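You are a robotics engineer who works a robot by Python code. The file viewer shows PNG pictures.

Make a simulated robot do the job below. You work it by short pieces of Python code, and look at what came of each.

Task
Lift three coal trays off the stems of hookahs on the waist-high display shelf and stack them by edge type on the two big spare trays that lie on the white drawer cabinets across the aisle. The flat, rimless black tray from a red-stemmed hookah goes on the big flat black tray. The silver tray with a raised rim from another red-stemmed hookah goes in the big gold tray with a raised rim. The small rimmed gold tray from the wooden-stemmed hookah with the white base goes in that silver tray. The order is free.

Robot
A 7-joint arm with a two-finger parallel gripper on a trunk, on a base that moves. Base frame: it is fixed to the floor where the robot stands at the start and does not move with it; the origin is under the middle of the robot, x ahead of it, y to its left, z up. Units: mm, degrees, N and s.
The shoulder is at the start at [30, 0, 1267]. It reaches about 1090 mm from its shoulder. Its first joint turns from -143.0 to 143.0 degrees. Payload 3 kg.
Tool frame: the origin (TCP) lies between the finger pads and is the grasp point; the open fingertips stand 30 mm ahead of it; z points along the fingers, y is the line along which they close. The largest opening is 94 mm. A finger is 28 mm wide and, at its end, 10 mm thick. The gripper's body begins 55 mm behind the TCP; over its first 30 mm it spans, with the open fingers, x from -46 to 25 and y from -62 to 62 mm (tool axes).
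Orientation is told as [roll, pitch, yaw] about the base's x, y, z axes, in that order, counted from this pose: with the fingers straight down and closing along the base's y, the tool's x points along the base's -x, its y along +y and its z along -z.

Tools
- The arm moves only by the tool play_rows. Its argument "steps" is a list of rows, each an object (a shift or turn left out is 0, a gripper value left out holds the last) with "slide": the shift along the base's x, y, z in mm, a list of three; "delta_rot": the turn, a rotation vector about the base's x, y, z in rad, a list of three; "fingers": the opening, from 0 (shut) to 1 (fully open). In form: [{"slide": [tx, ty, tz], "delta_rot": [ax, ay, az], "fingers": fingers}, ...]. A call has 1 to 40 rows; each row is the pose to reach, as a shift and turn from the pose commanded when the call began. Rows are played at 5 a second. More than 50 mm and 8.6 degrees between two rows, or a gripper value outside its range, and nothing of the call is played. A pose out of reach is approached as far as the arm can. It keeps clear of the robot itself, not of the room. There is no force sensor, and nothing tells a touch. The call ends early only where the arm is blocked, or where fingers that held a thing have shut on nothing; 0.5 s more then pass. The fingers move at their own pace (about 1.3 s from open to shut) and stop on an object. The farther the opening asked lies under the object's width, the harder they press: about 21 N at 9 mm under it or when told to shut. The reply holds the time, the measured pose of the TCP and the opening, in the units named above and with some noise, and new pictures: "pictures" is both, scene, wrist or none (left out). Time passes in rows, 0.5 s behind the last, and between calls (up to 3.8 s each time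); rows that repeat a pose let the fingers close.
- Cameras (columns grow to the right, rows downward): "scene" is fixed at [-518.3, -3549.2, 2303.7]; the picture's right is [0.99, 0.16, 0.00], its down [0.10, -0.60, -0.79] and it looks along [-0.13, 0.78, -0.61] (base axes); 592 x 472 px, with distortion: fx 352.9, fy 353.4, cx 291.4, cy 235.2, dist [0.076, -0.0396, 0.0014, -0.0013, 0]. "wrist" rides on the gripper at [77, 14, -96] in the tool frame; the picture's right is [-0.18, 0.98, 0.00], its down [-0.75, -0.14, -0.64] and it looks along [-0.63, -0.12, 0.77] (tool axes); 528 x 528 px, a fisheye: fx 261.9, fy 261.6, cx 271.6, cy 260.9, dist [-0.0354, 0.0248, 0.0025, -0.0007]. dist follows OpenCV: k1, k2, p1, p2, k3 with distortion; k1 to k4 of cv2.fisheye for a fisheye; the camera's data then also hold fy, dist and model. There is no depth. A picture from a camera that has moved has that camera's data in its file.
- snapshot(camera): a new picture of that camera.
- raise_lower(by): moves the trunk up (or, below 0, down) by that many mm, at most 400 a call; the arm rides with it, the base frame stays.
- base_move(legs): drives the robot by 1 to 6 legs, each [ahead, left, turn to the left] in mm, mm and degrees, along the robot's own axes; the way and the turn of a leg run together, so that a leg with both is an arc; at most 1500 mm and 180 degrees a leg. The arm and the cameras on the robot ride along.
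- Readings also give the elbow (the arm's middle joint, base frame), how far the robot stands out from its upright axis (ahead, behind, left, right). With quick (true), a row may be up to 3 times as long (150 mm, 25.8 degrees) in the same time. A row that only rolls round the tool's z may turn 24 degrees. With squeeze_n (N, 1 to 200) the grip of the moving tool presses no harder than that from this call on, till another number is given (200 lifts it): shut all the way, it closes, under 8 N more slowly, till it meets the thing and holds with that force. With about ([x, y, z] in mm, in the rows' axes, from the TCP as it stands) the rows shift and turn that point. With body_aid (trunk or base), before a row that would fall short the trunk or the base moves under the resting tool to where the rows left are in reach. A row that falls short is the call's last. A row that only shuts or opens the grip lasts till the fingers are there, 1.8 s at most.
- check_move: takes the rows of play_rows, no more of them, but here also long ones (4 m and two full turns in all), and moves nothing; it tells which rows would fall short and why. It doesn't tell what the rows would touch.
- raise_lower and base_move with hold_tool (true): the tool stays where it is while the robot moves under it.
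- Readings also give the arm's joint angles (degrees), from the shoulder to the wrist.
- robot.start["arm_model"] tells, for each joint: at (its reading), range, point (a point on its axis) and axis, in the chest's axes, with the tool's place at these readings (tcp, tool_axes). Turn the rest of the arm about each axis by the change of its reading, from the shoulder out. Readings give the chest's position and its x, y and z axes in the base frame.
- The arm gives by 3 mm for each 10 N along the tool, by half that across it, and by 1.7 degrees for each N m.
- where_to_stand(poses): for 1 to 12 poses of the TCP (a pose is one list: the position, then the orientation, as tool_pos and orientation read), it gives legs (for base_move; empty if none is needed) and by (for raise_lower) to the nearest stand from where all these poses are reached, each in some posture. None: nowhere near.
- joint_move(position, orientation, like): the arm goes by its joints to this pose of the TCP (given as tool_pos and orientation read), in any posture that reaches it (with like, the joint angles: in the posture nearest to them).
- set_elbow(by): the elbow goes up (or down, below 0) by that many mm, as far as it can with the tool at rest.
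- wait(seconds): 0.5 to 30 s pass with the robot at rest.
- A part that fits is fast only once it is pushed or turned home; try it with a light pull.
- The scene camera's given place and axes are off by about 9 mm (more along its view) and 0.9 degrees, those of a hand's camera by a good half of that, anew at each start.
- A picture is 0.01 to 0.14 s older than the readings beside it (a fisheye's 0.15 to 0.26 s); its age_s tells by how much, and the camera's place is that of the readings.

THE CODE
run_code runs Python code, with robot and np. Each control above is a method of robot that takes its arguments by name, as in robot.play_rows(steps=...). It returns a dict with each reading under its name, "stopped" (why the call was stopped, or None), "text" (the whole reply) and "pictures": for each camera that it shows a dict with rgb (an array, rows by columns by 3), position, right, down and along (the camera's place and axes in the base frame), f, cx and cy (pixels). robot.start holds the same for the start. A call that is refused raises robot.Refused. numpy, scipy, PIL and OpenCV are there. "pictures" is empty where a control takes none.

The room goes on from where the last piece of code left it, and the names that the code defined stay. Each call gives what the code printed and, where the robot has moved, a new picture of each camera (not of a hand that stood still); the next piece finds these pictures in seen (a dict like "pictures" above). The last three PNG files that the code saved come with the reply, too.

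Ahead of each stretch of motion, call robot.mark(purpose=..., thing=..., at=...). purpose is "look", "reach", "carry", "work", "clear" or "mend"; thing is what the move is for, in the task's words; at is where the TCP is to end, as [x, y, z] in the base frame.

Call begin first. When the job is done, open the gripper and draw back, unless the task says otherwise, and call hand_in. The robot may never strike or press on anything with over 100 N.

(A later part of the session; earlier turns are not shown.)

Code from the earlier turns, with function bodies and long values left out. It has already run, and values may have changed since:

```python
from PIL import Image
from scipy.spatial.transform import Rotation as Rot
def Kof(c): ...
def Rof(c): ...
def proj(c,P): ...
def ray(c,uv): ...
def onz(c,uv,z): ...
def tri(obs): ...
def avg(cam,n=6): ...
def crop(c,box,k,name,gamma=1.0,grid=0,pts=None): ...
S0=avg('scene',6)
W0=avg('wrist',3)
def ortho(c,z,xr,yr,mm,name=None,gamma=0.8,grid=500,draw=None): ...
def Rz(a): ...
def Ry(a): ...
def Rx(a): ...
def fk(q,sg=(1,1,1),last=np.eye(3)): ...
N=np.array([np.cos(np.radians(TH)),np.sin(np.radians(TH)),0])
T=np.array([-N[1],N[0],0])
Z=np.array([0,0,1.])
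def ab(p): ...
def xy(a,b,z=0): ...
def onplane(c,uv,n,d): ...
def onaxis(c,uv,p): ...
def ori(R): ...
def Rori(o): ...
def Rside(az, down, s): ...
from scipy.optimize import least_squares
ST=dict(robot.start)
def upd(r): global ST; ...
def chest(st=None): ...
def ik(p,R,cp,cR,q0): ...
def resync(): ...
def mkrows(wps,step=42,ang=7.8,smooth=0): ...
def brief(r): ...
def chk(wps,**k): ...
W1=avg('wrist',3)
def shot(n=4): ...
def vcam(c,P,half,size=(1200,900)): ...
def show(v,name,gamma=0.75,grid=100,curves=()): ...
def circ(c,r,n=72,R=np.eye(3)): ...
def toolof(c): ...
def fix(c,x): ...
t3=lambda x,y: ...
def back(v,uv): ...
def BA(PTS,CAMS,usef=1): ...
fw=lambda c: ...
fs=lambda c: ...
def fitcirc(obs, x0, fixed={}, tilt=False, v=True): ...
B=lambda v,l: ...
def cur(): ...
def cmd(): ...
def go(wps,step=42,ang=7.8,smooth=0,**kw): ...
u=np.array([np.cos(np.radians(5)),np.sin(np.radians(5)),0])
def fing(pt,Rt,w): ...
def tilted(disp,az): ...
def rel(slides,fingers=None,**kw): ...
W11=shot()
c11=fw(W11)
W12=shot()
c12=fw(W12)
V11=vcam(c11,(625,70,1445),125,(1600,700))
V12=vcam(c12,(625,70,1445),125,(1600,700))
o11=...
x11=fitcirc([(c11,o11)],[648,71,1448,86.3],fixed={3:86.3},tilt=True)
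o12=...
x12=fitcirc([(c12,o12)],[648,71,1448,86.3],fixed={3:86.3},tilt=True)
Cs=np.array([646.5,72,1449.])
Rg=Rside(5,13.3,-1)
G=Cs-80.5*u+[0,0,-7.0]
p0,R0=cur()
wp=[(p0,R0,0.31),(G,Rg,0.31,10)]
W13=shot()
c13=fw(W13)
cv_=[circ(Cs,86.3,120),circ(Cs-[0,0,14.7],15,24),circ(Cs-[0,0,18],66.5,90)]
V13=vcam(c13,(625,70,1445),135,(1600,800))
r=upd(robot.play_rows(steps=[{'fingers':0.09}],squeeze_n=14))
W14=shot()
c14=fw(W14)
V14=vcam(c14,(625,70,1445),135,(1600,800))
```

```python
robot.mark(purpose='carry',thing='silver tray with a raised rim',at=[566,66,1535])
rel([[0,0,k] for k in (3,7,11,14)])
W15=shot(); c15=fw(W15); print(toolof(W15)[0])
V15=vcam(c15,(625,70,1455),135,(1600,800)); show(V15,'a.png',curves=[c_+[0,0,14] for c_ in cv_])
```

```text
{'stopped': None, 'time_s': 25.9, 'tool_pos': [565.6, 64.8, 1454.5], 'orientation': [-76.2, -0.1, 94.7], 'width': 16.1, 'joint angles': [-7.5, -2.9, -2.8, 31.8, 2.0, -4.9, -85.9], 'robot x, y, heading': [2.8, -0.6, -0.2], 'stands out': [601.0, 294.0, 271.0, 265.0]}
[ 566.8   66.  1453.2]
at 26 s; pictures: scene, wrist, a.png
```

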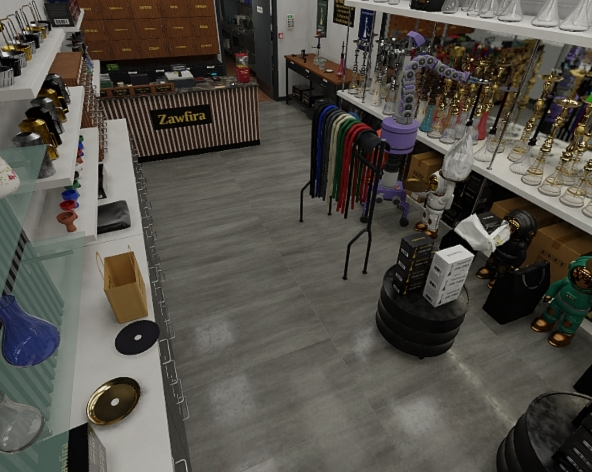

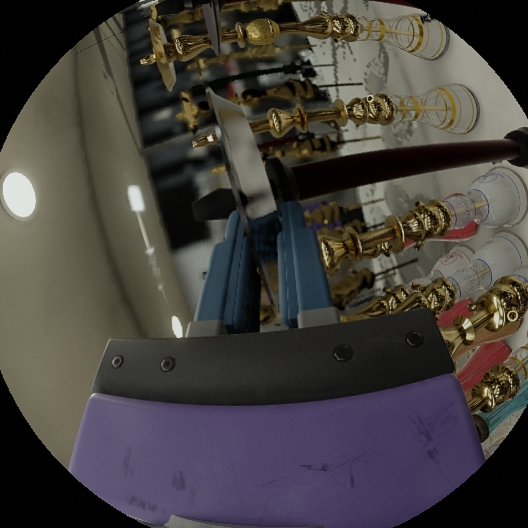

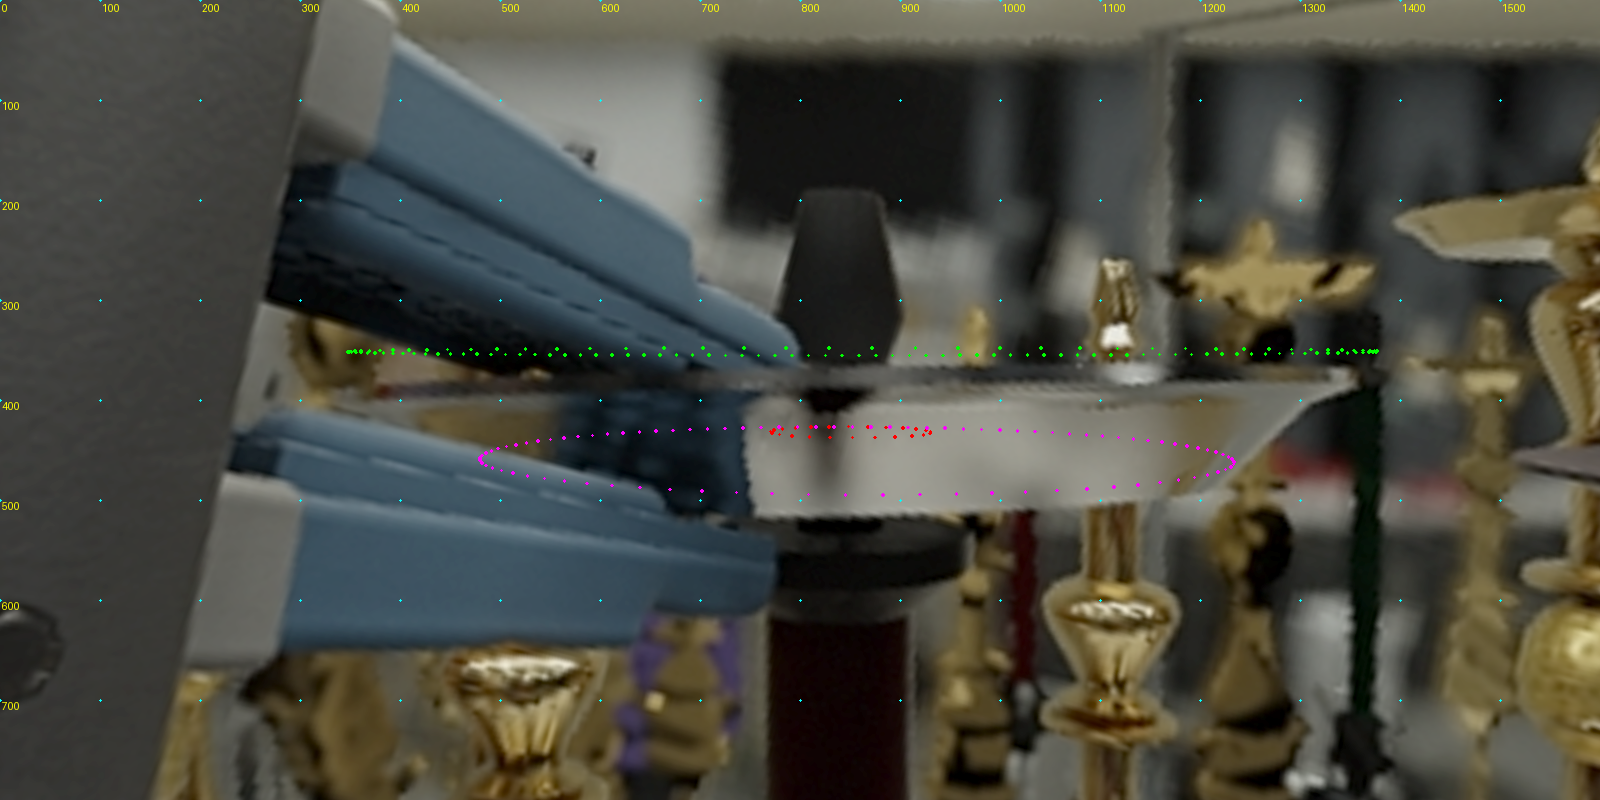

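```python
rel([[0,0,k] for k in (3,6,9,12,16,20,24)])
W16=shot(); c16=fw(W16); print(toolof(W16)[0])
V16=vcam(c16,(625,70,1475),135,(1600,800)); show(V16,'a.png',curves=[cv_[0]+[0,0,34],circ([647,71.5,1491.7],7.5,24),circ([647,71.5,1430],22,36)])
```

```text
{'stopped': None, 'time_s': 28.0, 'tool_pos': [567.0, 66.4, 1477.7], 'orientation': [-76.2, 0.3, 94.7], 'width': 15.4, 'joint angles': [-7.3, -3.1, -2.9, 30.7, 1.5, -3.2, -85.6], 'robot x, y, heading': [2.8, -0.6, -0.2], 'stands out': [601.0, 294.0, 271.0, 265.0]}
[ 565.6   65.9 1478.1]
at 28 s; pictures: scene, wrist, a.png
```

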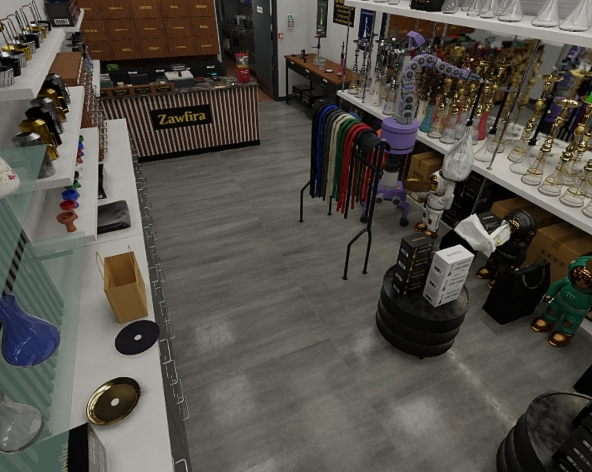

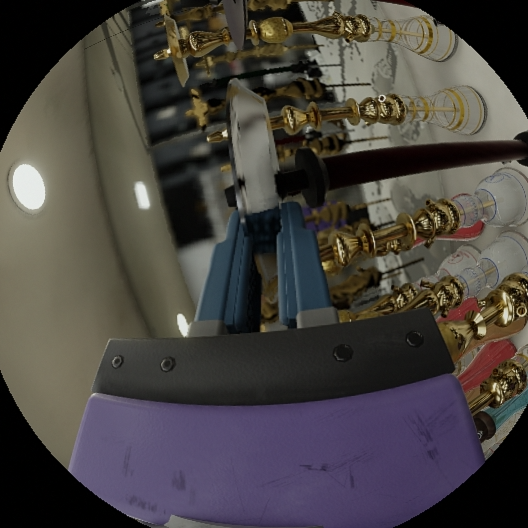

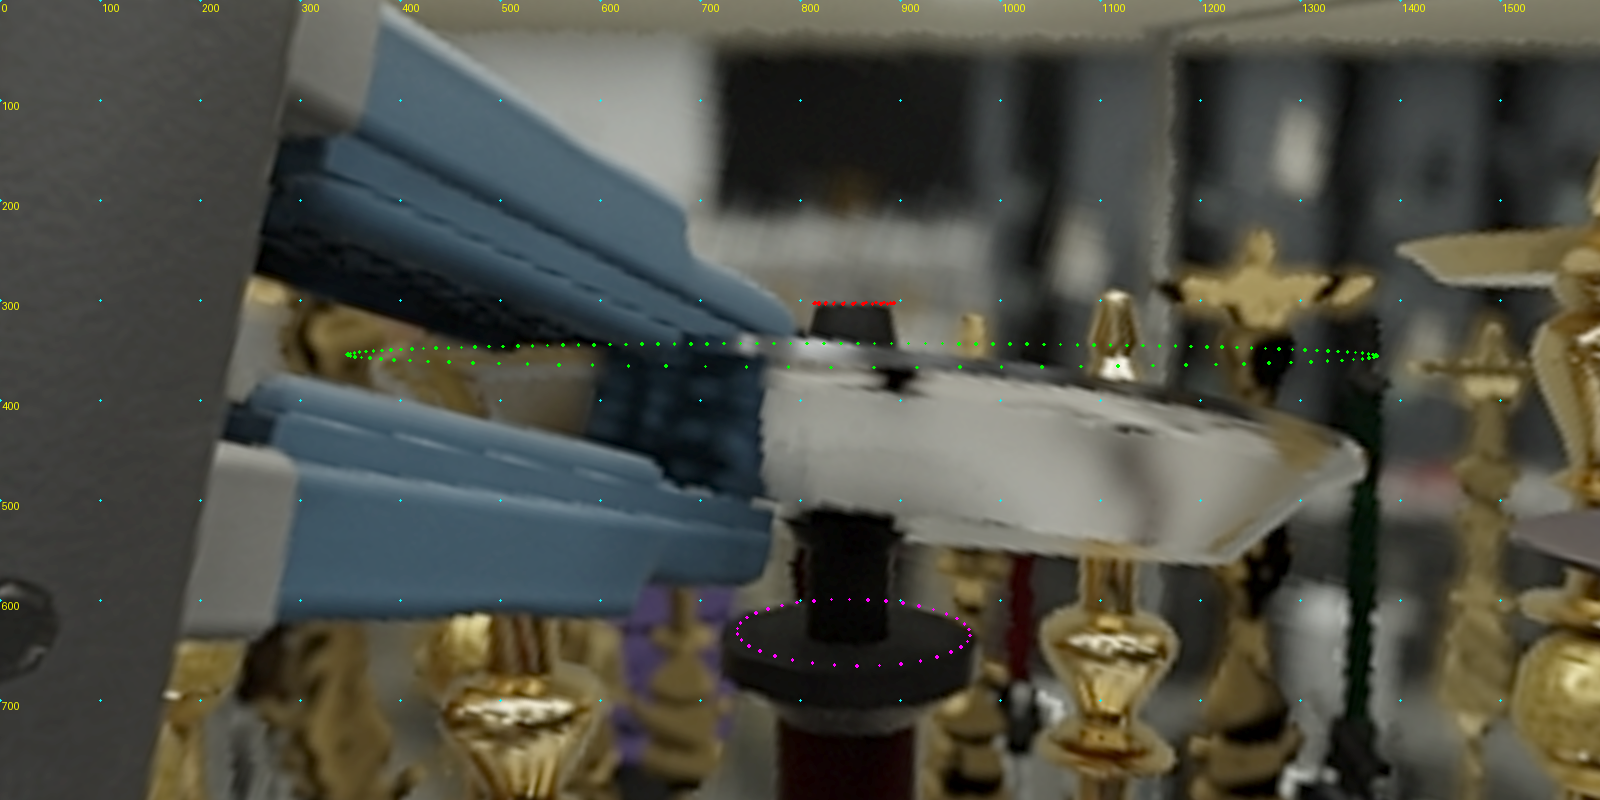

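```python
def traycurves(c,R,Rr=86.3,rb=66.5,h=18,rh=15): 
    return [circ(c,Rr,120,R),circ(c-h*R[:,2],rh,30,R),circ(c-h*R[:,2],rb,90,R)]
def fittray(cam,sets,x0,Rr=86.3,rb=66.5,h=18,prior=None):
    rays=[(k,ray(cam,u_)) for k,u_ in sets]
    def f(x):
        R=Rot.from_rotvec(np.radians([x[3],x[4],0])).as_matrix(); out=[]
        for k,r in rays:
            C=circ(x[:3],Rr,720,R) if k=='rim' else circ(x[:3]-h*R[:,2],rb,720,R)
            D=C-cam['position']; D/=np.linalg.norm(D,axis=1)[:,None]; i=np.argmax(r@D.T,1); n=np.cross(D[(i+1)%720],D[i-1]); n/=np.linalg.norm(n,axis=1)[:,None]
            out+=list((r*n).sum(1)*cam['f'])
        out+=list((x[:3]-np.array(x0[:3]))/6)
        return np.array(out)
    s=least_squares(f,np.array(x0,float),loss='soft_l1'); print(s.x,'rms %.2f'%np.sqrt(np.mean(s.fun**2)))
    return s.x[:3],Rot.from_rotvec(np.radians([s.x[3],s.x[4],0])).as_matrix()
cT,RT=fittray(c16,[('rim',B(V16,[(1365,458),(1300,425),(1200,395),(1050,366),(900,348),(750,340),(550,340)])),('bot',B(V16,[(1225,560),(1150,562),(1000,552),(920,541)]))],[648,72,1472,0,9])
pt,Rt=toolof(W16); Rr=RT@Rz(5)
for p in [(0,-7.7,30),(0,-7.7,0),(0,-7.7,-10),(0,7.7,30),(0,7.7,15),(0,7.7,0)]: print(p,Rr.T@(pt+Rt@p-cT))
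print('hole',cT-16.5*RT[:,2])
show(vcam(c16,(625,70,1470),115,(1700,800)),'a.png',gamma=0.5,curves=traycurves(cT,RT),grid=0)
im=Image.new('RGB',(1500,1500))
for i,W in enumerate((W14,W15,W16)):
    im.paste(Image.fromarray((255*(W['rgb']/255.)**0.55).astype(np.uint8)).crop((195,70,295,340)).resize((500,1350),Image.BICUBIC),(i*500,0))
im.crop((0,0,1500,1350)).save('b.png')
```

```text
[ 641.    72.6 1465.    -2.9   13.8] rms 1.21
(0, -7.7, 30) [-46.6  -0.6   2.2]
(0, -7.7, 0) [-76.6  -0.5   2.1]
(0, -7.7, -10) [-86.6  -0.5   2. ]
(0, 7.7, 30) [-46.5  -0.2 -13.2]
(0, 7.7, 15) [-61.5  -0.1 -13.3]
(0, 7.7, 0) [-76.5  -0.1 -13.3]
hole [ 637.    71.8 1449. ]
at 28 s; pictures: a.png, b.png
```

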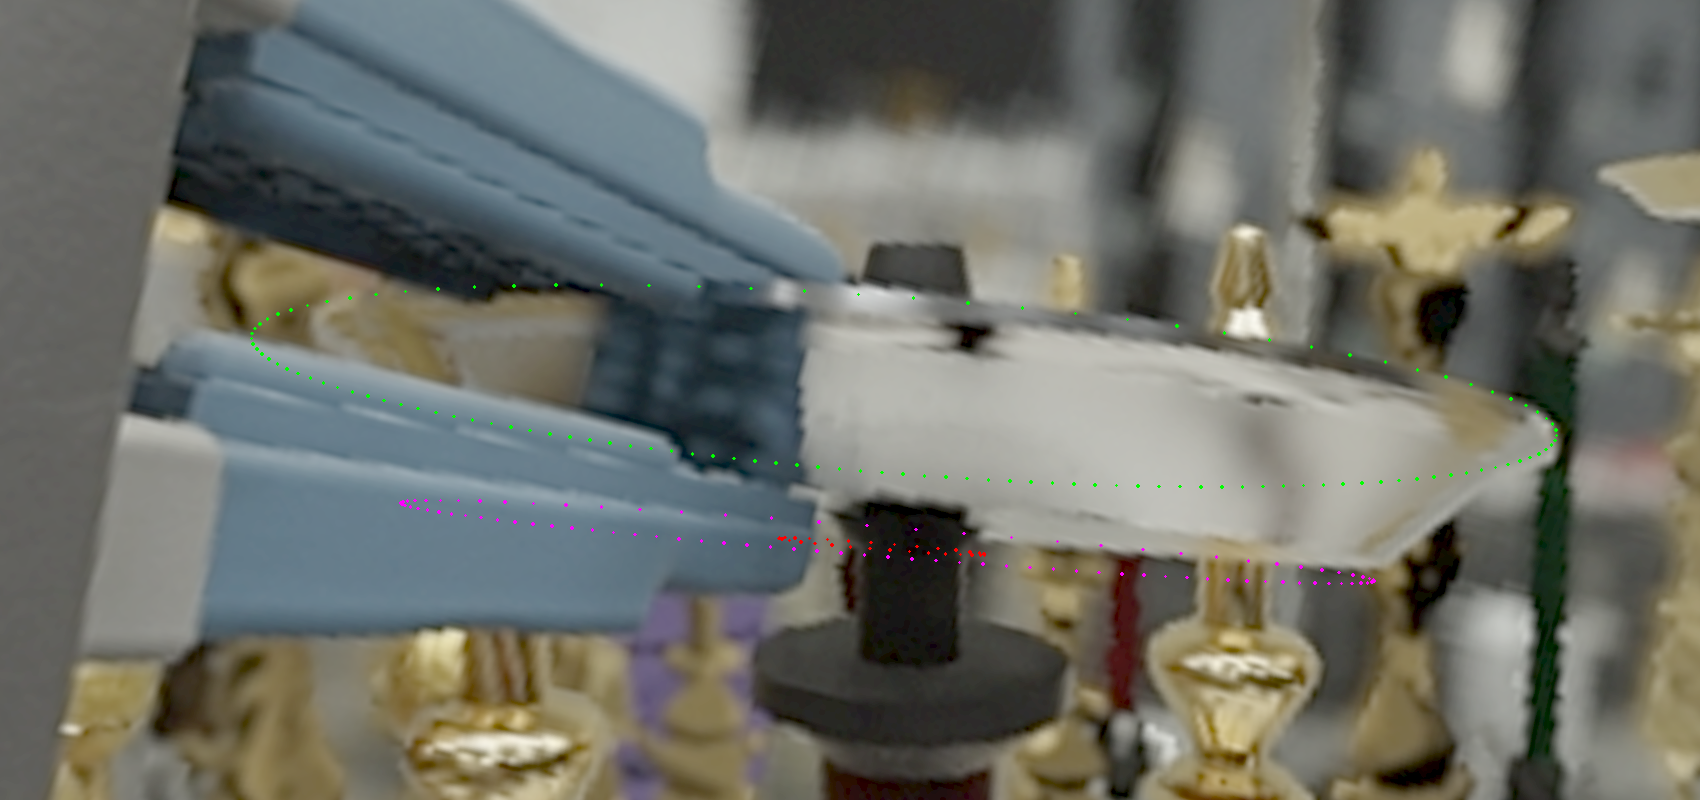

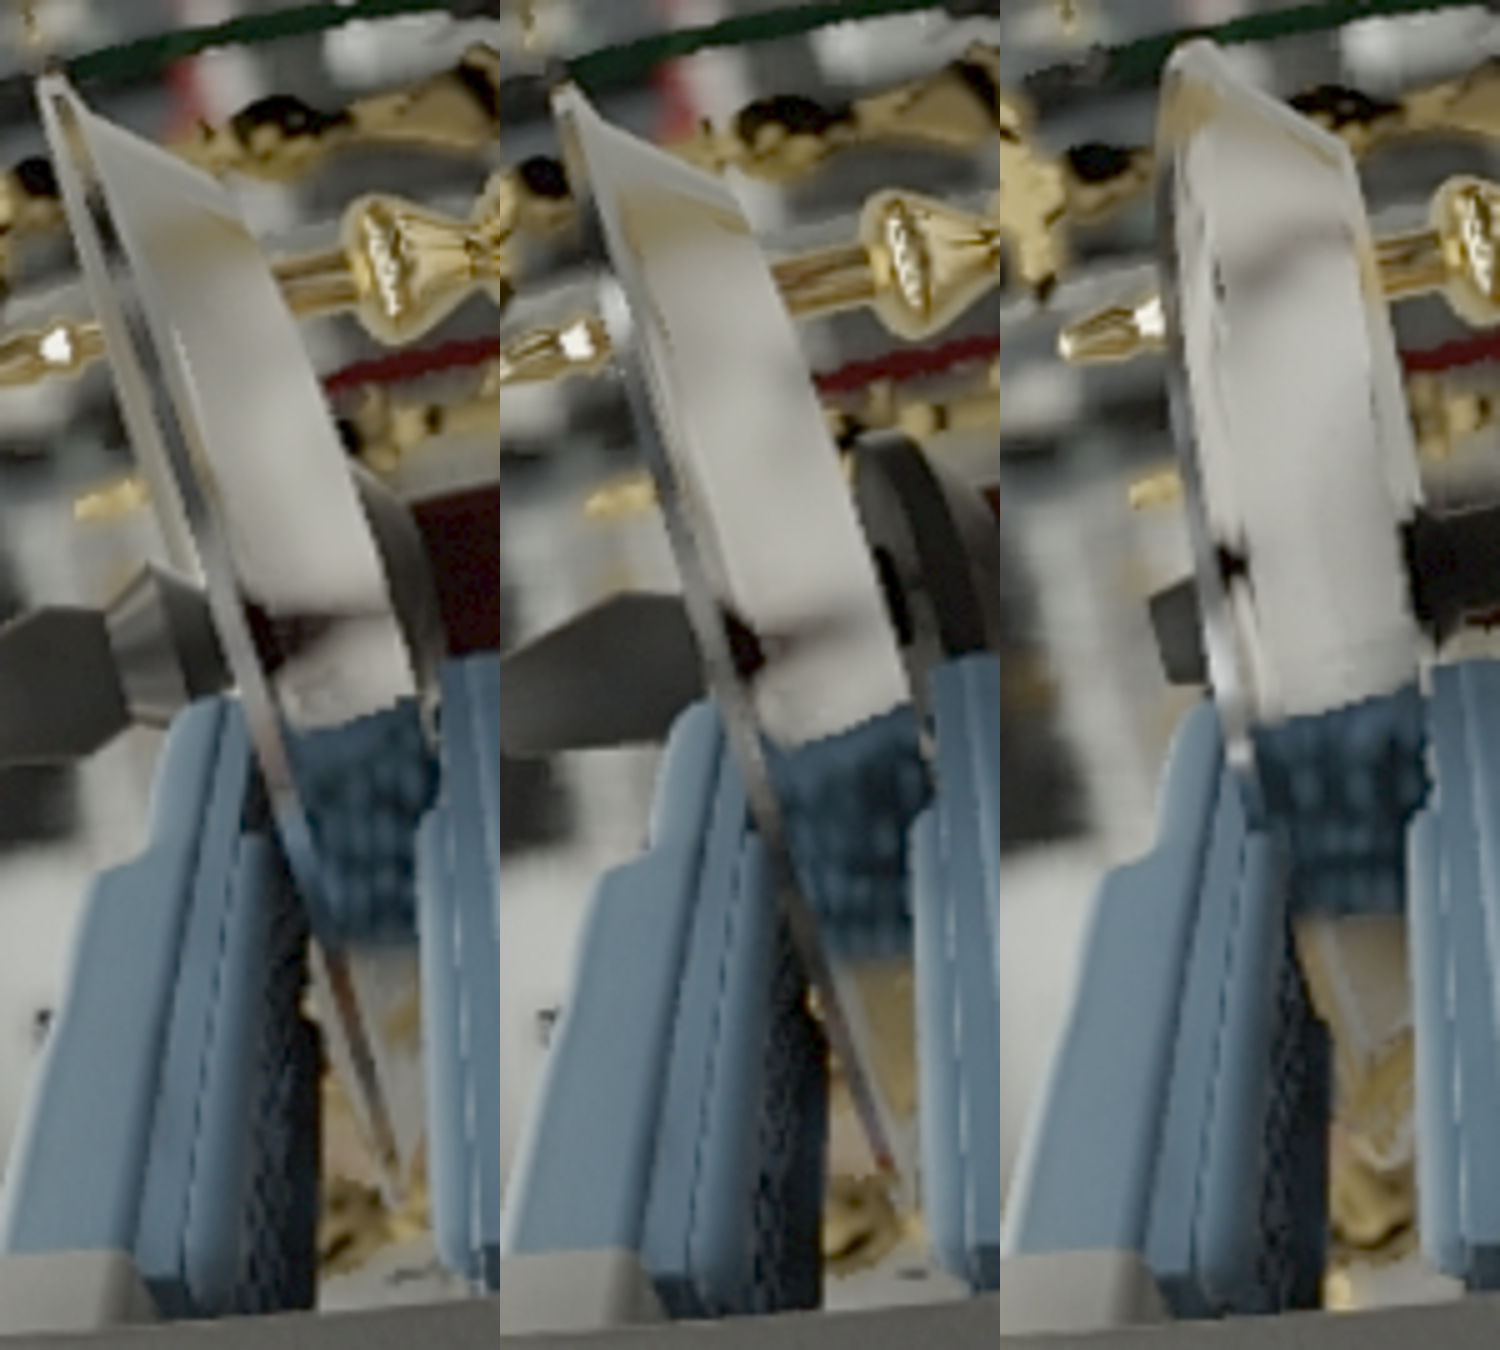

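```python
def about(p0,R0,piv,axis,deg,shift=(0,0,0)):
    Q=Rot.from_rotvec(np.array(axis)*np.radians(deg)).as_matrix(); piv=np.array(piv,float)
    return piv+Q@(p0-piv)+np.array(shift),Q@R0
p0,R0=cur(); left=np.cross(Z,u)
p1,R1=about(p0,R0,(646,71.5,1454),left,-6,(0,0,9))
r=go([(p1,R1,None,3)],ang=1.5)
W17=shot(); c17=fw(W17)
V17=vcam(c17,(625,70,1475),135,(1600,800)); show(V17,'a.png',curves=[circ([647,71.5,1491.7],7.5,24),circ([647,71.5,1430],22,36)])
```

```text
{'stopped': None, 'time_s': 29.4, 'tool_pos': [563.7, 66.4, 1479.4], 'orientation': [-82.3, -0.1, 94.7], 'width': 15.4, 'joint angles': [-8.0, -3.4, -2.9, 32.4, 4.0, -7.2, -87.7], 'robot x, y, heading': [2.8, -0.6, -0.2], 'stands out': [597.0, 294.0, 271.0, 265.0]}
  err [ 0.9  1.4 -0.3] [ 0.4 -0.3 -0. ]
at 29 s; pictures: scene, wrist, a.png
```

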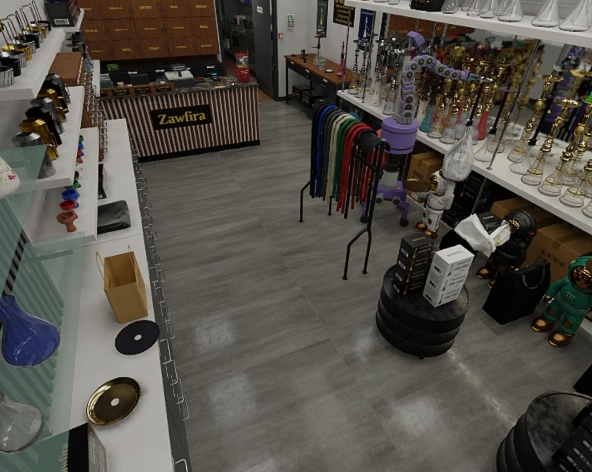

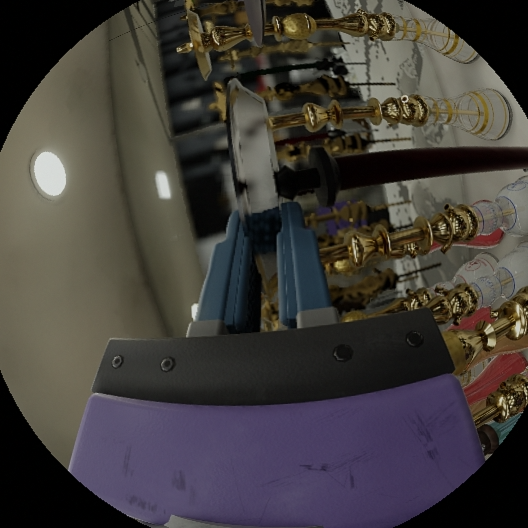

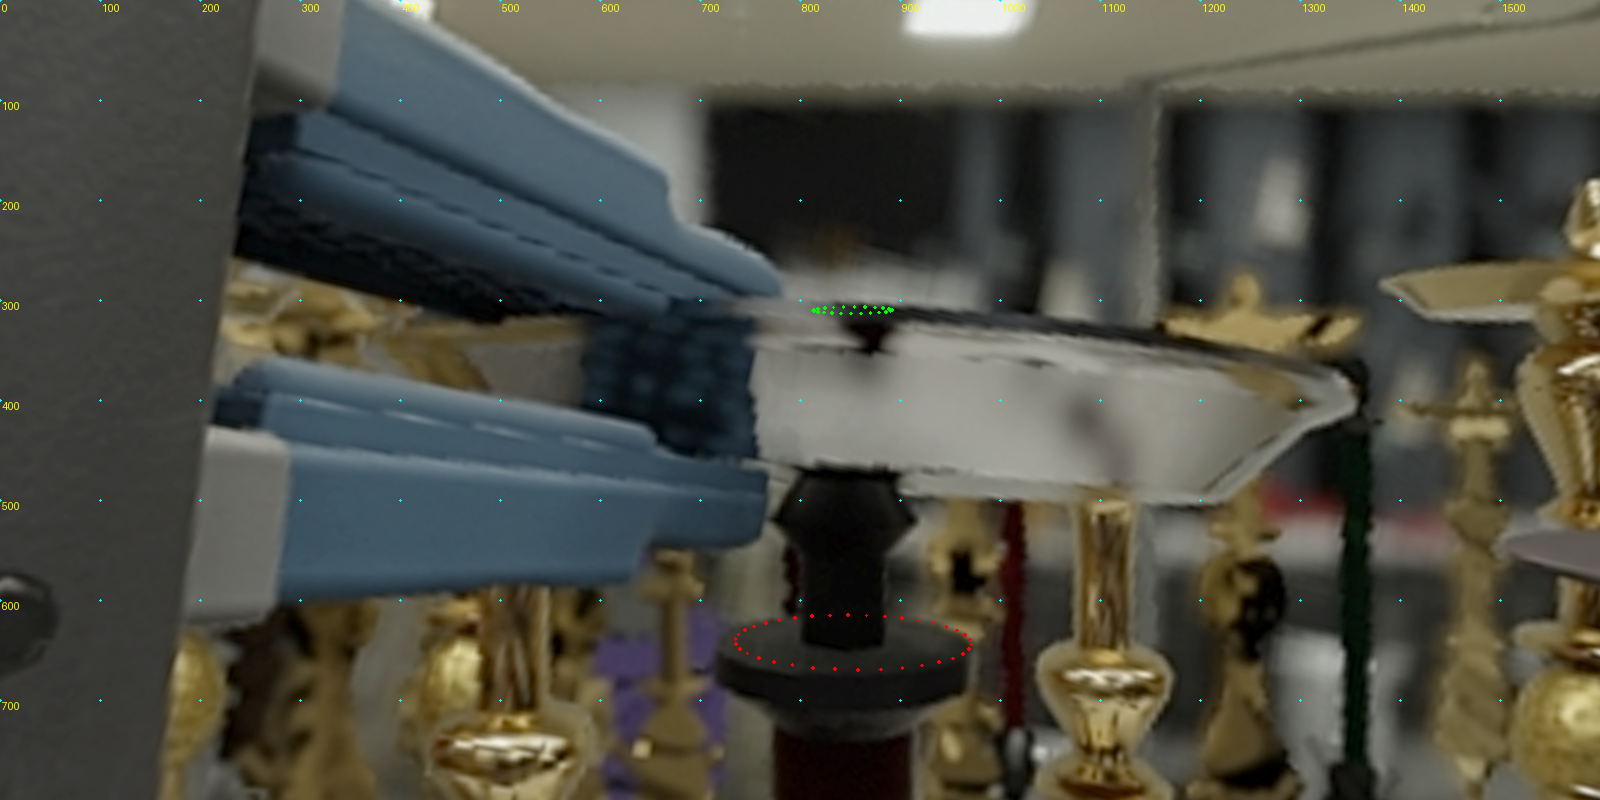

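```python
p0,R0=cur()
p1,R1=about(p0,R0,(646,71.5,1463),left,-4.5,(0,0,40))
Rc=Rside(0,3.5,-1)
wp=[(p1,R1,0.0,8),(p1+[0,0,25],R1,0.0,14),(p1+[-25,-3,36],R1,0,20),((470,10,1555),Rc,0,28)]
chk(wp)
robot.mark(purpose='carry',thing='silver tray with a raised rim',at=[-1290,-2840,890])
r=go(wp,squeeze_n=200)
W18=shot(); c18=fw(W18)
show(vcam(c18,(700,0,1450),330,(1500,1000)),'a.png')
```

```text
13 every row is in reach
{'stopped': None, 'time_s': 32.4, 'tool_pos': [469.5, 6.7, 1554.0], 'orientation': [-86.6, 0.2, 90.0], 'width': 15.5, 'joint angles': [-1.4, -9.3, -1.4, 33.4, -0.5, -4.1, -87.2], 'robot x, y, heading': [2.7, -0.6, -0.2], 'stands out': [501.0, 294.0, 271.0, 265.0]}
  err [-0.2 -2.7 -0.4] [-0.2 -0.1  0.1]
at 32 s; pictures: scene, wrist, a.png
```

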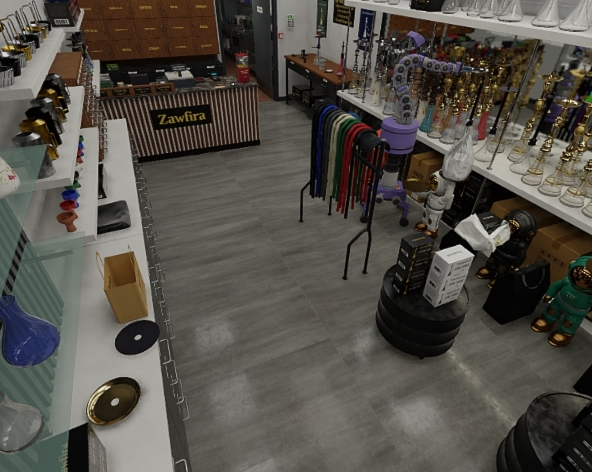

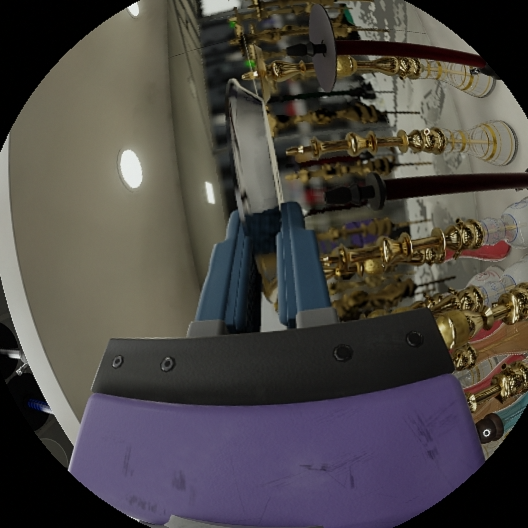

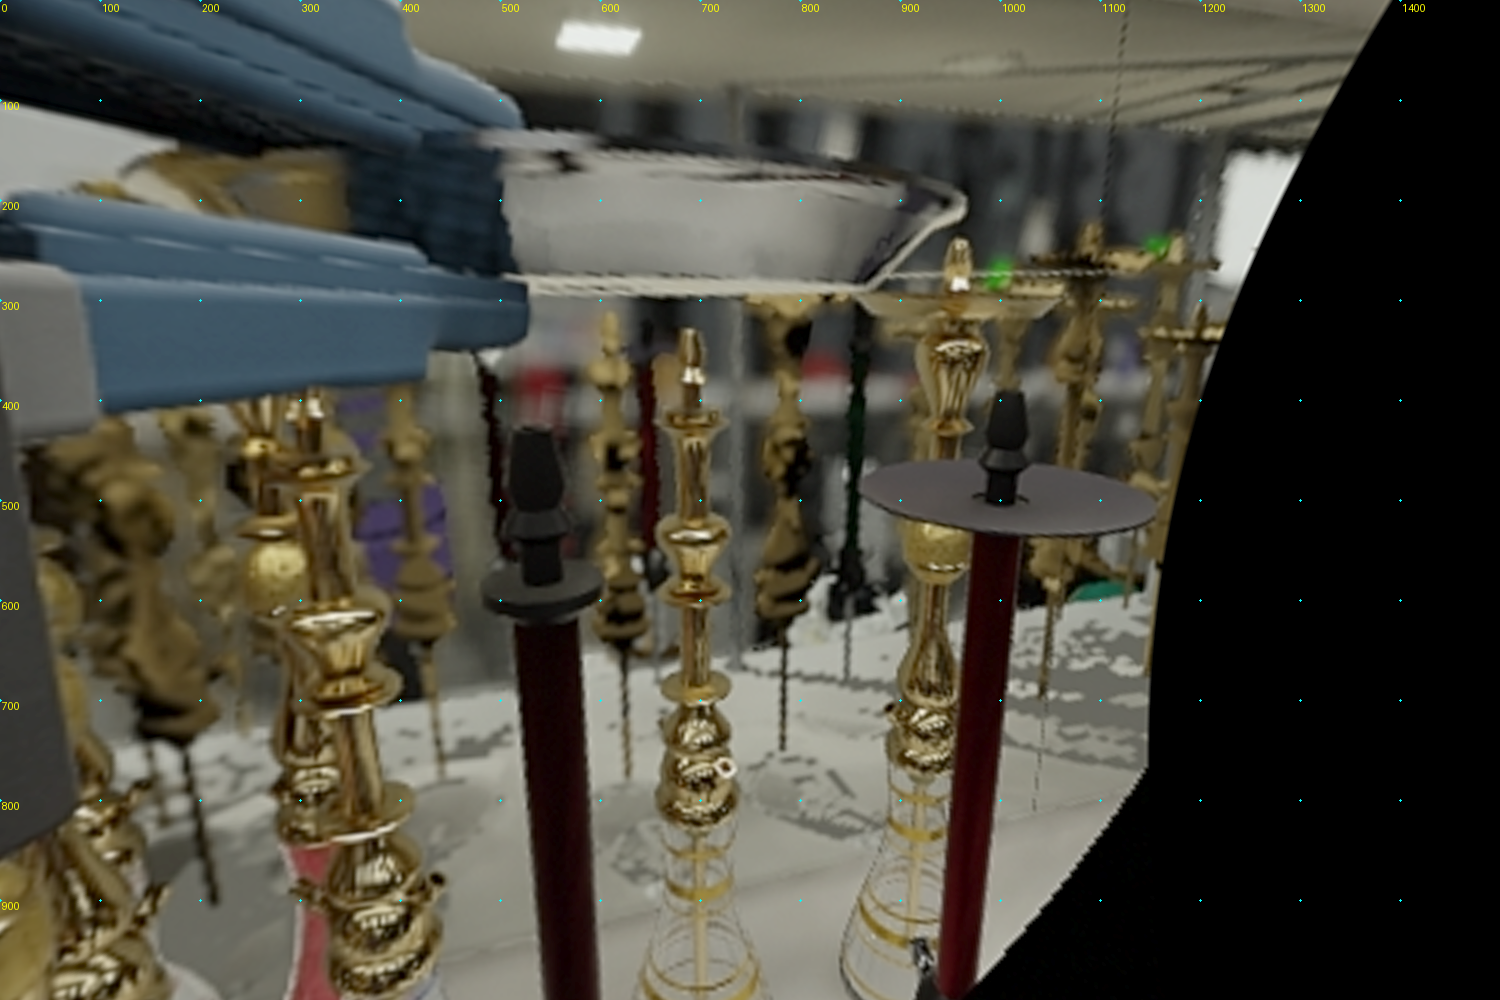

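```python
Sf=fs(S0); c1=fw(W1); c0=fw(W0)
feet=onz(Sf,[(300.5,220.3),(329,213.7),(344,277.7),(364,272)],5); print(feet,ab(feet))
print('bag',onz(c1,[(407.7,144.7),(421,153)],0),onz(c1,[(423,175),(387,175)],0),onz(c1,[(423,175),(387,175)],350))
print('orange glove',tri([(c1,(426,188)),(c0,(390,17))]),'foot',onz(c1,[(435,205)],30),'tray',onz(c1,[(470,252),(488,248)],630),'up tray',onz(c1,[(451,286)],900))
print('blue head',tri([(c1,(462,322)),(Sf,(351,120))]))
print('white tray',tri([(c1,t3(1130,143)),(c0,t3(763,226)),(Sf,(417,184.5))]),'feet',onz(Sf,[(414,228),(419,231),(424,233),(433,238)],10))
OBS=[]
def addline(a,b,r,n=8):
    for t in np.linspace(0,1,n): OBS.append((*(np.array(a[:2])*(1-t)+np.array(b[:2])*t),r))
addline(feet[0],feet[1],22); addline(feet[2],feet[3],22); addline((feet[0]+feet[1])/2,xy(-750,-740),135,14)
addline((25,353),(-55,400),5,4); addline((-55,400),(30,650),5); OBS+=[(-45,520,50),(-150,760,70),(-230,900,80),(-250,710,120),(-430,1250,230),(370,-230,70),(470,-340,70),(150,-1570,300)]
addline(xy(420,-1500),xy(420,2000),5,40); addline(xy(-2450,-2600),xy(-2450,2400),5,60); addline((-1900,1720),(-3000,1050),5,20)
OBS=np.array(OBS)
def clear(x,y,h):
    q=(OBS[:,:2]-[x,y])@Rz(h)[:2,:2]; dd=np.maximum(np.abs(q)-[285,230],0); c=np.linalg.norm(dd,axis=1)-OBS[:,2]; i=np.argmin(c); return c[i],OBS[i,:2]
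def arc(s,leg,t=1.0):
    w=np.radians(leg[2])*t; A=np.eye(2) if abs(w)<1e-9 else np.array([[np.sin(w),-(1-np.cos(w))],[1-np.cos(w),np.sin(w)]])/w
    p=np.array(s[:2])+Rz(s[2])[:2,:2]@A@(np.array(leg[:2])*t); return np.array([p[0],p[1],s[2]+leg[2]*t])
def legto(s,g):
    dh=(g[2]-s[2]+180)%360-180; w=np.radians(dh); A=np.eye(2) if abs(w)<1e-9 else np.array([[np.sin(w),-(1-np.cos(w))],[1-np.cos(w),np.sin(w)]])/w
    v=np.linalg.solve(A,Rz(-s[2])[:2,:2]@(np.array(g[:2])-s[:2])); return [float(v[0]),float(v[1]),float(dh)]
def plan(goals,s=None,tip=(640,0)):
    s=np.array(ST['robot x, y, heading'] if s is None else s,float); legs=[]
    for g in goals:
        l=legto(s,g); ss=[arc(s,l,t) for t in np.linspace(0,1,30)]; cl=[clear(*q) for q in ss]; i=int(np.argmin([c[0] for c in cl]))
        ta=[(q[:2]+Rz(q[2])[:2,:2]@tip)@N[:2] for q in ss]
        print(np.array(l),'->',g,'clear %.0f'%cl[i][0],cl[i][1],'at',ss[i],'tip a %.0f..%.0f'%(min(ta),max(ta))); legs.append(l); s=np.array(g,float)
    return legs
plan([(-230,70,-35),(-800,430,-40),(-1480,0,-75),(-1250,-1250,-115),(-720,-2300,-148)])
cp,cR=chest(); print(cp)
for dz in(0,-170):
  for z in (1500,1400,1300,1200,1100,1000,950,900,850):
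    ok=[]
    for x in range(450,951,50):
        q,err=ik((x,0,z),Rside(0,5,-1),cp+[0,0,dz],cR,[0,10,0,30,0,-15,-90])
        if err<1: ok.append(x)
    print(dz,z,ok)
```

```text
[[ -917.1  -272.      5. ]
 [ -606.6   -89.6     5. ]
 [ -398.6 -1129.7     5. ]
 [ -215.7 -1024.1     5. ]] [[-921.9  255.3    5. ]
 [-561.9  245.5    5. ]
 [-936.6 -746.8    5. ]
 [-725.6 -754.1    5. ]]
bag [[ 23.8 352.4   0. ]
 [-70.3 402.3   0. ]] [[-97.2 559.2   0. ]
 [159.9 579.3   0. ]] [[-11.7 419.3 350. ]
 [192.4 435.3 350. ]]
orange glove (array([-33. , 487.5, 370.3]), array([1.2, 1.2])) foot [[-209.1  767.4   30. ]] tray [[-278.4  698.8  630. ]
 [-380.6  662.   630. ]] up tray [[-99.5 684.4 900. ]]
blue head (array([-447. , 1296.3,  624.2]), array([3.6, 3.6]))
white tray (array([ 239.6, -224.6,  533.5]), array([ 6.6,  5.2, 11.4])) feet [[ 326.7 -240.5   10. ]
 [ 372.6 -288.9   10. ]
 [ 420.  -317.9   10. ]
 [ 499.3 -393.9   10. ]]
[-246.9   -3.1  -34.8] -> (-230, 70, -35) clear 13 [ 370. -230.] at [ 2.7 -0.6 -0.2] tip a 92..544
[-671.6  -61.4   -5. ] -> (-800, 430, -40) clear 48 [-606.6  -89.6] at [-645.9  325.7  -38.6] tip a -253..92
[  -2.7 -817.2  -35. ] -> (-1480, 0, -75) clear 41 [-761.8 -180.8] at [-896.4  327.4  -46. ] tip a -1442..-253
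[1250.4  345.   -40. ] -> (-1250, -1250, -115) clear 79 [-917.1 -272. ] at [-1259.   -582.8   -94.3] tip a -2259..-1442
[ 441.3 1107.9  -33. ] -> (-720, -2300, -148) clear 331 [-1149.  -2784.5] at [ -720. -2300.  -148.] tip a -2469..-2258
[   1.6   -0.1 1168.7]
0 1500 [450, 500, 550, 600, 650, 700, 750, 800, 850, 900]
0 1400 [550, 600, 650, 700, 750, 800, 850, 900, 950]
0 1300 [650, 700, 750, 800, 850, 900, 950]
0 1200 [650, 700, 750, 800, 850, 900, 950]
0 1100 [650, 700, 750, 800, 850, 900, 950]
0 1000 [600, 650, 700, 750, 800, 850, 900, 950]
0 950 [550, 600, 650, 700, 750, 800, 850, 900]
0 900 [450, 500, 550, 600, 650, 700, 750, 800, 850, 900]
0 850 [450, 500, 550, 600, 650, 700, 750, 800, 850]
-170 1500 [450, 500, 550, 600, 650, 700, 750, 800]
-170 1400 [450, 500, 550, 600, 650, 700, 750, 800, 850]
-170 1300 [500, 550, 600, 650, 700, 750, 800, 850, 900]
-170 1200 [600, 650, 700, 750, 800, 850, 900, 950]
-170 1100 [650, 700, 750, 800, 850, 900, 950]
-170 1000 [650, 700, 750, 800, 850, 900, 950]
-170 950 [650, 700, 750, 800, 850, 900, 950]
-170 900 [650, 700, 750, 800, 850, 900, 950]
-170 850 [600, 650, 700, 750, 800, 850, 900, 950]
at 32 s; pictures: none, as the robot has not moved
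```

```python
from scipy.optimize import minimize
OBS=np.vstack([OBS[~((OBS[:,0]==370)&(OBS[:,1]==-230))],[(385,-235,62),(-70,402,5),(-334,772,122)]])
def optpath(s,g,w0,cap=125,skip0=0,skip1=0):
    s=np.array(s,float); sc=np.array([100,100,10.])
    def f(x):
        W=list(x.reshape(-1,3)*sc)+[np.array(g,float)]; a=s; cost=0; pv=None
        for k,b in enumerate(W):
            l=legto(a,b); L=np.hypot(l[0],l[1]); cost+=np.hypot(L,5*l[2])+max(0,L-1450)*10
            v0=Rz(a[2])[:2,:2]@l[:2]/L
            if pv is not None: cost+=300*(1-pv@v0)
            pv=Rz(b[2])[:2,:2]@l[:2]/L
            for t in np.linspace(0,1,16)[1:]: cost+=0.02*max(0,cap-clear(*arc(a,l,t))[0])**2*L/500
            a=b
        return cost
    o=minimize(f,(np.array(w0)/sc).ravel(),method='Powell',options={'maxfev':2500,'xtol':1e-2})
    return [tuple(np.round(w)) for w in o.x.reshape(-1,3)*sc]+[tuple(g)]
stand=xy(-1650,-1700); print(stand)
W_=optpath(ST['robot x, y, heading'],(stand[0],stand[1],-148),[(-230,50,-35),(-900,430,-45),(-1450,-400,-90)])
legs=plan(W_)
```

```text
[ -498.4 -2316.      0. ]
[-946.   209.9  -50.8] -> (np.float64(-735.0), np.float64(578.0), np.float64(-51.0)) clear 14 [-606.6  -89.6] at [-248.3   89.3  -14.2] tip a -239..544
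[  -75.5 -1392.5    34. ] -> (np.float64(-1564.0), np.float64(-518.0), np.float64(-17.0)) clear 82 [-334.  772.] at [-735.  578.  -51.] tip a -1181..-239
[ 723.2  319.3 -102. ] -> (np.float64(-1069.0), np.float64(-999.0), np.float64(-119.0)) clear 99 [-917.1 -272. ] at [-1156.7  -691.5   -76.8] tip a -1996..-1181
[ 568.6 1334.7  -29. ] -> (np.float64(-498.4166094616545), np.float64(-2316.048549450712), -148) clear 112 [ -398.6 -1129.7] at [ -871.2 -1287.7  -126. ] tip a -2290..-1996
at 32 s; pictures: none, as the robot has not moved
```

```python
def P3(a,b,h): p=xy(a,b); return (round(float(p[0])),round(float(p[1])),h)
OUT=[P3(-150,110,-36),P3(-260,610,-52),P3(-900,690,-60),P3(-1330,480,-72),P3(-1520,-600,-108),P3(-1680,-1700,-148)]
legs=plan(OUT)
def drawpath(s,legs):
    def dr(d,f):
        for x,y,r in OBS: d.ellipse([*f(x-r-5,y+r+5),*f(x+r+5,y-r-5)],outline='red')
        a=np.array(s,float)
        for l in legs:
            for t in (0,.33,.66,1):
                q=arc(a,l,t); P=[f(*(q[:2]+Rz(q[2])[:2,:2]@c)) for c in [(285,230),(-285,230),(-285,-230),(285,-230),(285,230)]]; d.line(P,fill='lime'); d.line([f(*q[:2]),f(*(q[:2]+Rz(q[2])[:2,:2]@[640,0]))],fill='yellow')
            a=arc(a,l)
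    return dr
ortho(Sf,0,(-2500,1200),(-3200,1600),4,'a.png',draw=drawpath(ST['robot x, y, heading'],legs))
```

```text
[-186.   -45.2  -35.8] -> (-185, 14, -36) clear 36 [ 385. -235.] at [ 2.7 -0.6 -0.2] tip a 90..544
[-514.2   13.9  -16. ] -> (-544, 380, -52) clear 55 [-334.  772.] at [-544.  380.  -52.] tip a -193..90
[-101.7 -637.6   -8. ] -> (-1129, 108, -60) clear -49 [-761.8 -180.8] at [-761.4  267.2  -55. ] tip a -923..-193
[ 268.5 -397.   -12. ] -> (-1382, -298, -72) clear -42 [-761.8 -180.8] at [-1182.2     5.3   -62.9] tip a -1485..-923
[1032.9  417.8  -36. ] -> (-971, -1314, -108) clear 41 [-917.1 -272. ] at [-1168.6  -616.6   -84.4] tip a -2010..-1485
[537.9 999.2 -40. ] -> (-524, -2332, -148) clear 168 [  150. -1570.] at [ -650.  -1801.6  -128.7] tip a -2320..-2010
at 32 s; pictures: a.png
```

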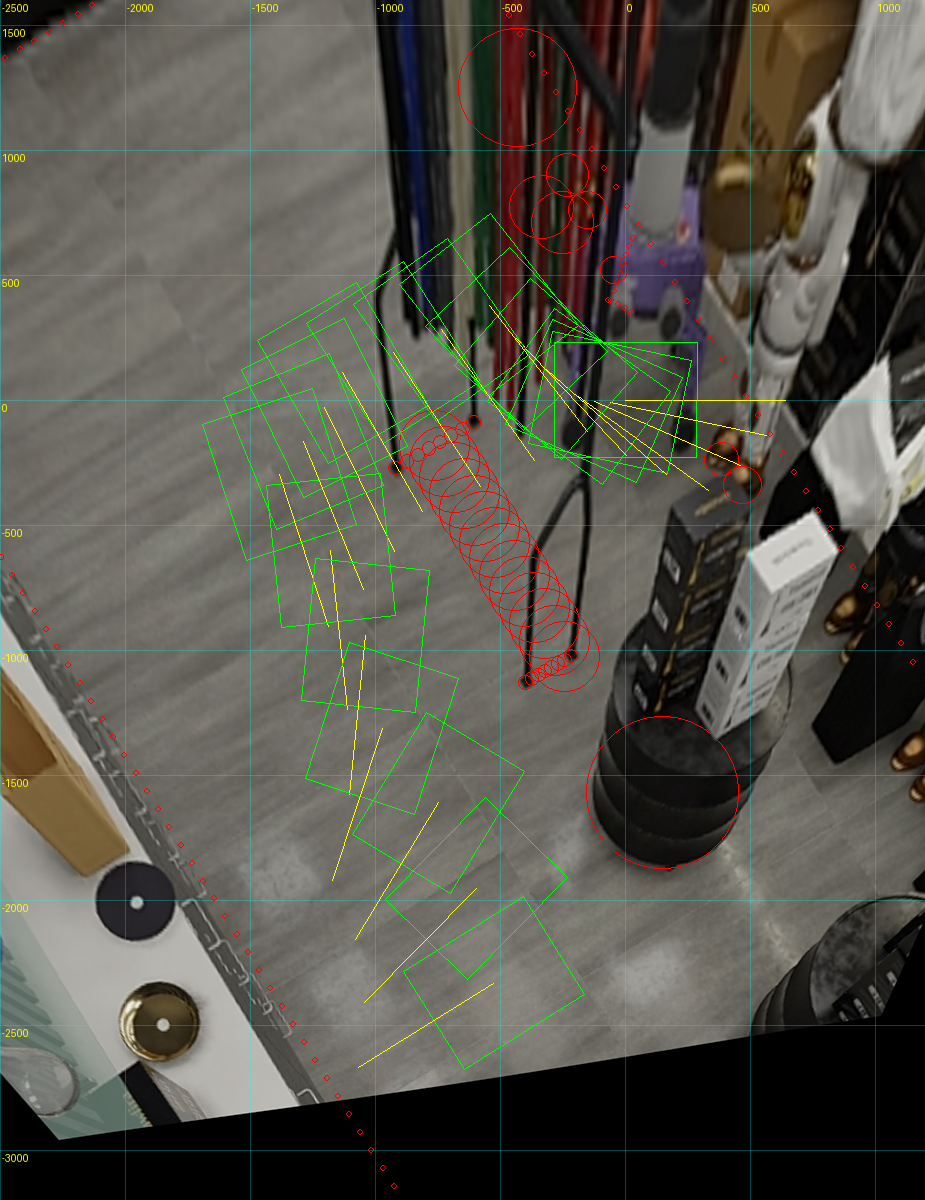

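```python
print('posts',ab(onaxis(Sf,(321,100),(feet[0]+feet[1])/2)),ab(onplane(Sf,[(383,140),(369,228)],T,-750)))
print('hose tops',ab(onplane(Sf,[(364,129.5),(345,113),(332,104),(322,98)],N,-750)))
print('left hoses',ab(onplane(Sf,[(310,194),(311.5,120),(345,217)],N,-860)))
print('right hoses',ab(onplane(Sf,[(365,215),(375,150),(363,201)],N,-640)))
m=np.isclose(OBS[:,2],135); OBS=OBS[~m]; O2=[]
for b in np.linspace(170,-680,12): O2.append((*xy(-748,b)[:2],135))
OBS=np.vstack([OBS,O2])
OUT=[P3(-150,110,-36),P3(-300,660,-54),P3(-900,720,-60),P3(-1380,520,-72),P3(-1600,-600,-108),P3(-1680,-1700,-148)]
legs=plan(OUT)
```

```text
posts [-738.6  248.6 1302.4] [[-752.8 -750.  1298.5]
 [-746.8 -750.   519.8]]
hose tops [[-750.  -499.3 1288. ]
 [-750.  -204.  1323.6]
 [-750.    20.7 1332.2]
 [-750.   209.7 1331.6]]
left hoses [[-860.   162.5  384.9]
 [-860.   186.5 1156.9]
 [-860.  -540.1  532.3]]
right hoses [[-640.  -529.1  487.5]
 [-640.  -528.9 1114.1]
 [-640.  -469.5  603. ]]
[-186.   -45.2  -35.8] -> (-185, 14, -36) clear 36 [ 385. -235.] at [ 2.7 -0.6 -0.2] tip a 90..544
[-572.3  -22.7  -18. ] -> (-604, 401, -54) clear 59 [-606.6  -89.6] at [-553.7  340.1  -51.5] tip a -255..90
[ -70.8 -599.4   -6. ] -> (-1145, 134, -60) clear 77 [-724.4 -252.2] at [-787.4  302.5  -56.1] tip a -922..-255
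[ 265.4 -448.3  -12. ] -> (-1446, -290, -72) clear 23 [-917.1 -272. ] at [-1279.2   -78.6   -65.8] tip a -1535..-922
[1084.8  413.8  -36. ] -> (-1039, -1357, -108) clear 100 [-917.1 -272. ] at [-1230.3  -626.3   -84.4] tip a -2090..-1535
[ 460.5 1026.8  -40. ] -> (-524, -2332, -148) clear 206 [  150. -1570.] at [ -669.3 -1851.   -130.1] tip a -2320..-2090
at 32 s; pictures: none, as the robot has not moved
```

```python
OUT=[P3(-140,110,-38),P3(-260,730,-56),P3(-1100,760,-60),P3(-1480,420,-76),P3(-1620,-600,-110),P3(-1680,-1700,-148)]
legs=plan(OUT)
def drive(legs):
    r=upd(robot.base_move(legs=legs)); brief(r)
    if r['stopped']: print(r['text'])
    return r
r=drive(legs[:1]); print(r['text'])
```

```text
[-179.5  -41.   -37.8] -> (-177, 19, -38) clear 36 [ 385. -235.] at [ 2.7 -0.6 -0.2] tip a 79..544
[-633.7    0.6  -18. ] -> (-607, 481, -56) clear 37 [-334.  772.] at [-607.  481.  -56.] tip a -238..79
[ -31.  -840.4   -4. ] -> (-1336, 62, -60) clear 37 [-334.  772.] at [-607.  481.  -56.] tip a -1122..-238
[ 402.4 -316.2  -16. ] -> (-1478, -428, -76) clear 98 [-917.1 -272. ] at [-1361.4   -76.9   -64.4] tip a -1678..-1122
[929.2 477.5 -34. ] -> (-1056, -1367, -110) clear 177 [-917.1 -272. ] at [-1288.   -690.2   -86.6] tip a -2124..-1678
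[ 422.9 1039.7  -38. ] -> (-524, -2332, -148) clear 221 [  150. -1570.] at [ -682.1 -1856.3  -131. ] tip a -2320..-2122
{'stopped': None, 'time_s': 34.7, 'tool_pos': [194.9, -262.6, 1554.7], 'orientation': [-86.8, 0.2, 52.2], 'width': 15.5, 'joint angles': [-1.5, -9.3, -1.5, 33.4, -0.4, -4.1, -87.1], 'robot x, y, heading': [-179.5, 17.1, -37.9], 'stands out': [500.0, 298.0, 269.0, 262.0]}
time_s: 34.7
tool_pos: [194.9, -262.6, 1554.7]
orientation: [-86.8, 0.2, 52.2]
width: 15.5
joint angles: [-1.5, -9.3, -1.5, 33.4, -0.4, -4.1, -87.1]
elbow: [-164.2, 15.8, 1623.6]
trunk travel left (down, up): [-176.0, 214.0]
robot x, y, heading: [-179.5, 17.1, -37.9]
stands out: [500.0, 298.0, 269.0, 262.0]
chest position: [-179.9, 19.2, 1167.8]
chest axes: [[0.7885, -0.615, -0.0005], [0.615, 0.7885, -0.0005], [0.0007, 0.0001, 1.0]]
at 35 s; pictures: scene, wrist
```

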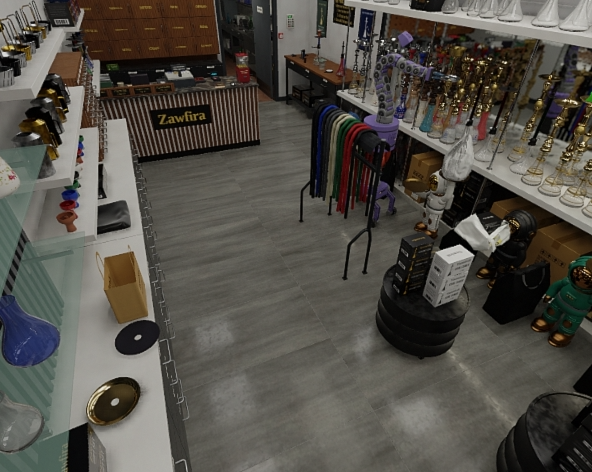

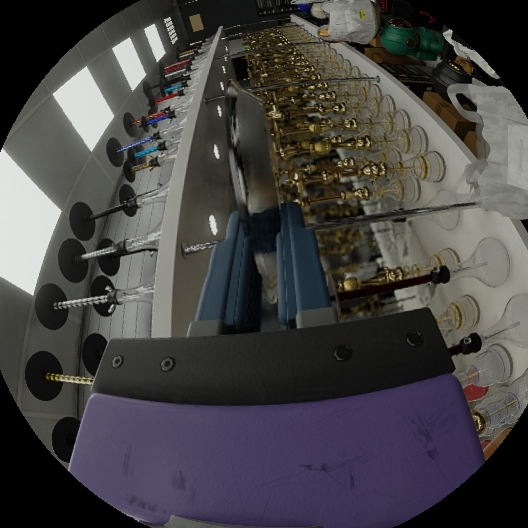

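```python
W19=shot()
OUT[1]=P3(-275,730,-56)
legs=plan(OUT[1:])
r=drive(legs)
S3=avg('scene',6); W20=shot()
crop(S3,(345,20,465,150),11,'a.png',0.65,10)
crop(W20,(0,0,528,528),3,'b.png',0.75,40)
```

```text
[-636.5  -10.7  -18.1] -> (-620, 473, -56) clear 52 [-334.  772.] at [-620.  473.  -56.] tip a -253..77
[ -30.9 -825.2   -4. ] -> (-1336, 62, -60) clear 52 [-334.  772.] at [-620.  473.  -56.] tip a -1122..-253
[ 402.4 -316.2  -16. ] -> (-1478, -428, -76) clear 98 [-917.1 -272. ] at [-1361.4   -76.9   -64.4] tip a -1678..-1122
[929.2 477.5 -34. ] -> (-1056, -1367, -110) clear 177 [-917.1 -272. ] at [-1288.   -690.2   -86.6] tip a -2124..-1678
[ 422.9 1039.7  -38. ] -> (-524, -2332, -148) clear 221 [  150. -1570.] at [ -682.1 -1856.3  -131. ] tip a -2320..-2122
{'stopped': None, 'time_s': 55.6, 'tool_pos': [-859.5, -2585.7, 1555.0], 'orientation': [-86.6, 0.3, -56.7], 'width': 15.5, 'joint angles': [-1.5, -9.3, -1.5, 33.4, -0.4, -4.1, -87.1], 'robot x, y, heading': [-470.7, -2325.2, -146.5], 'stands out': [500.0, 293.0, 269.0, 267.0]}
at 56 s; pictures: scene, wrist, a.png, b.png
```

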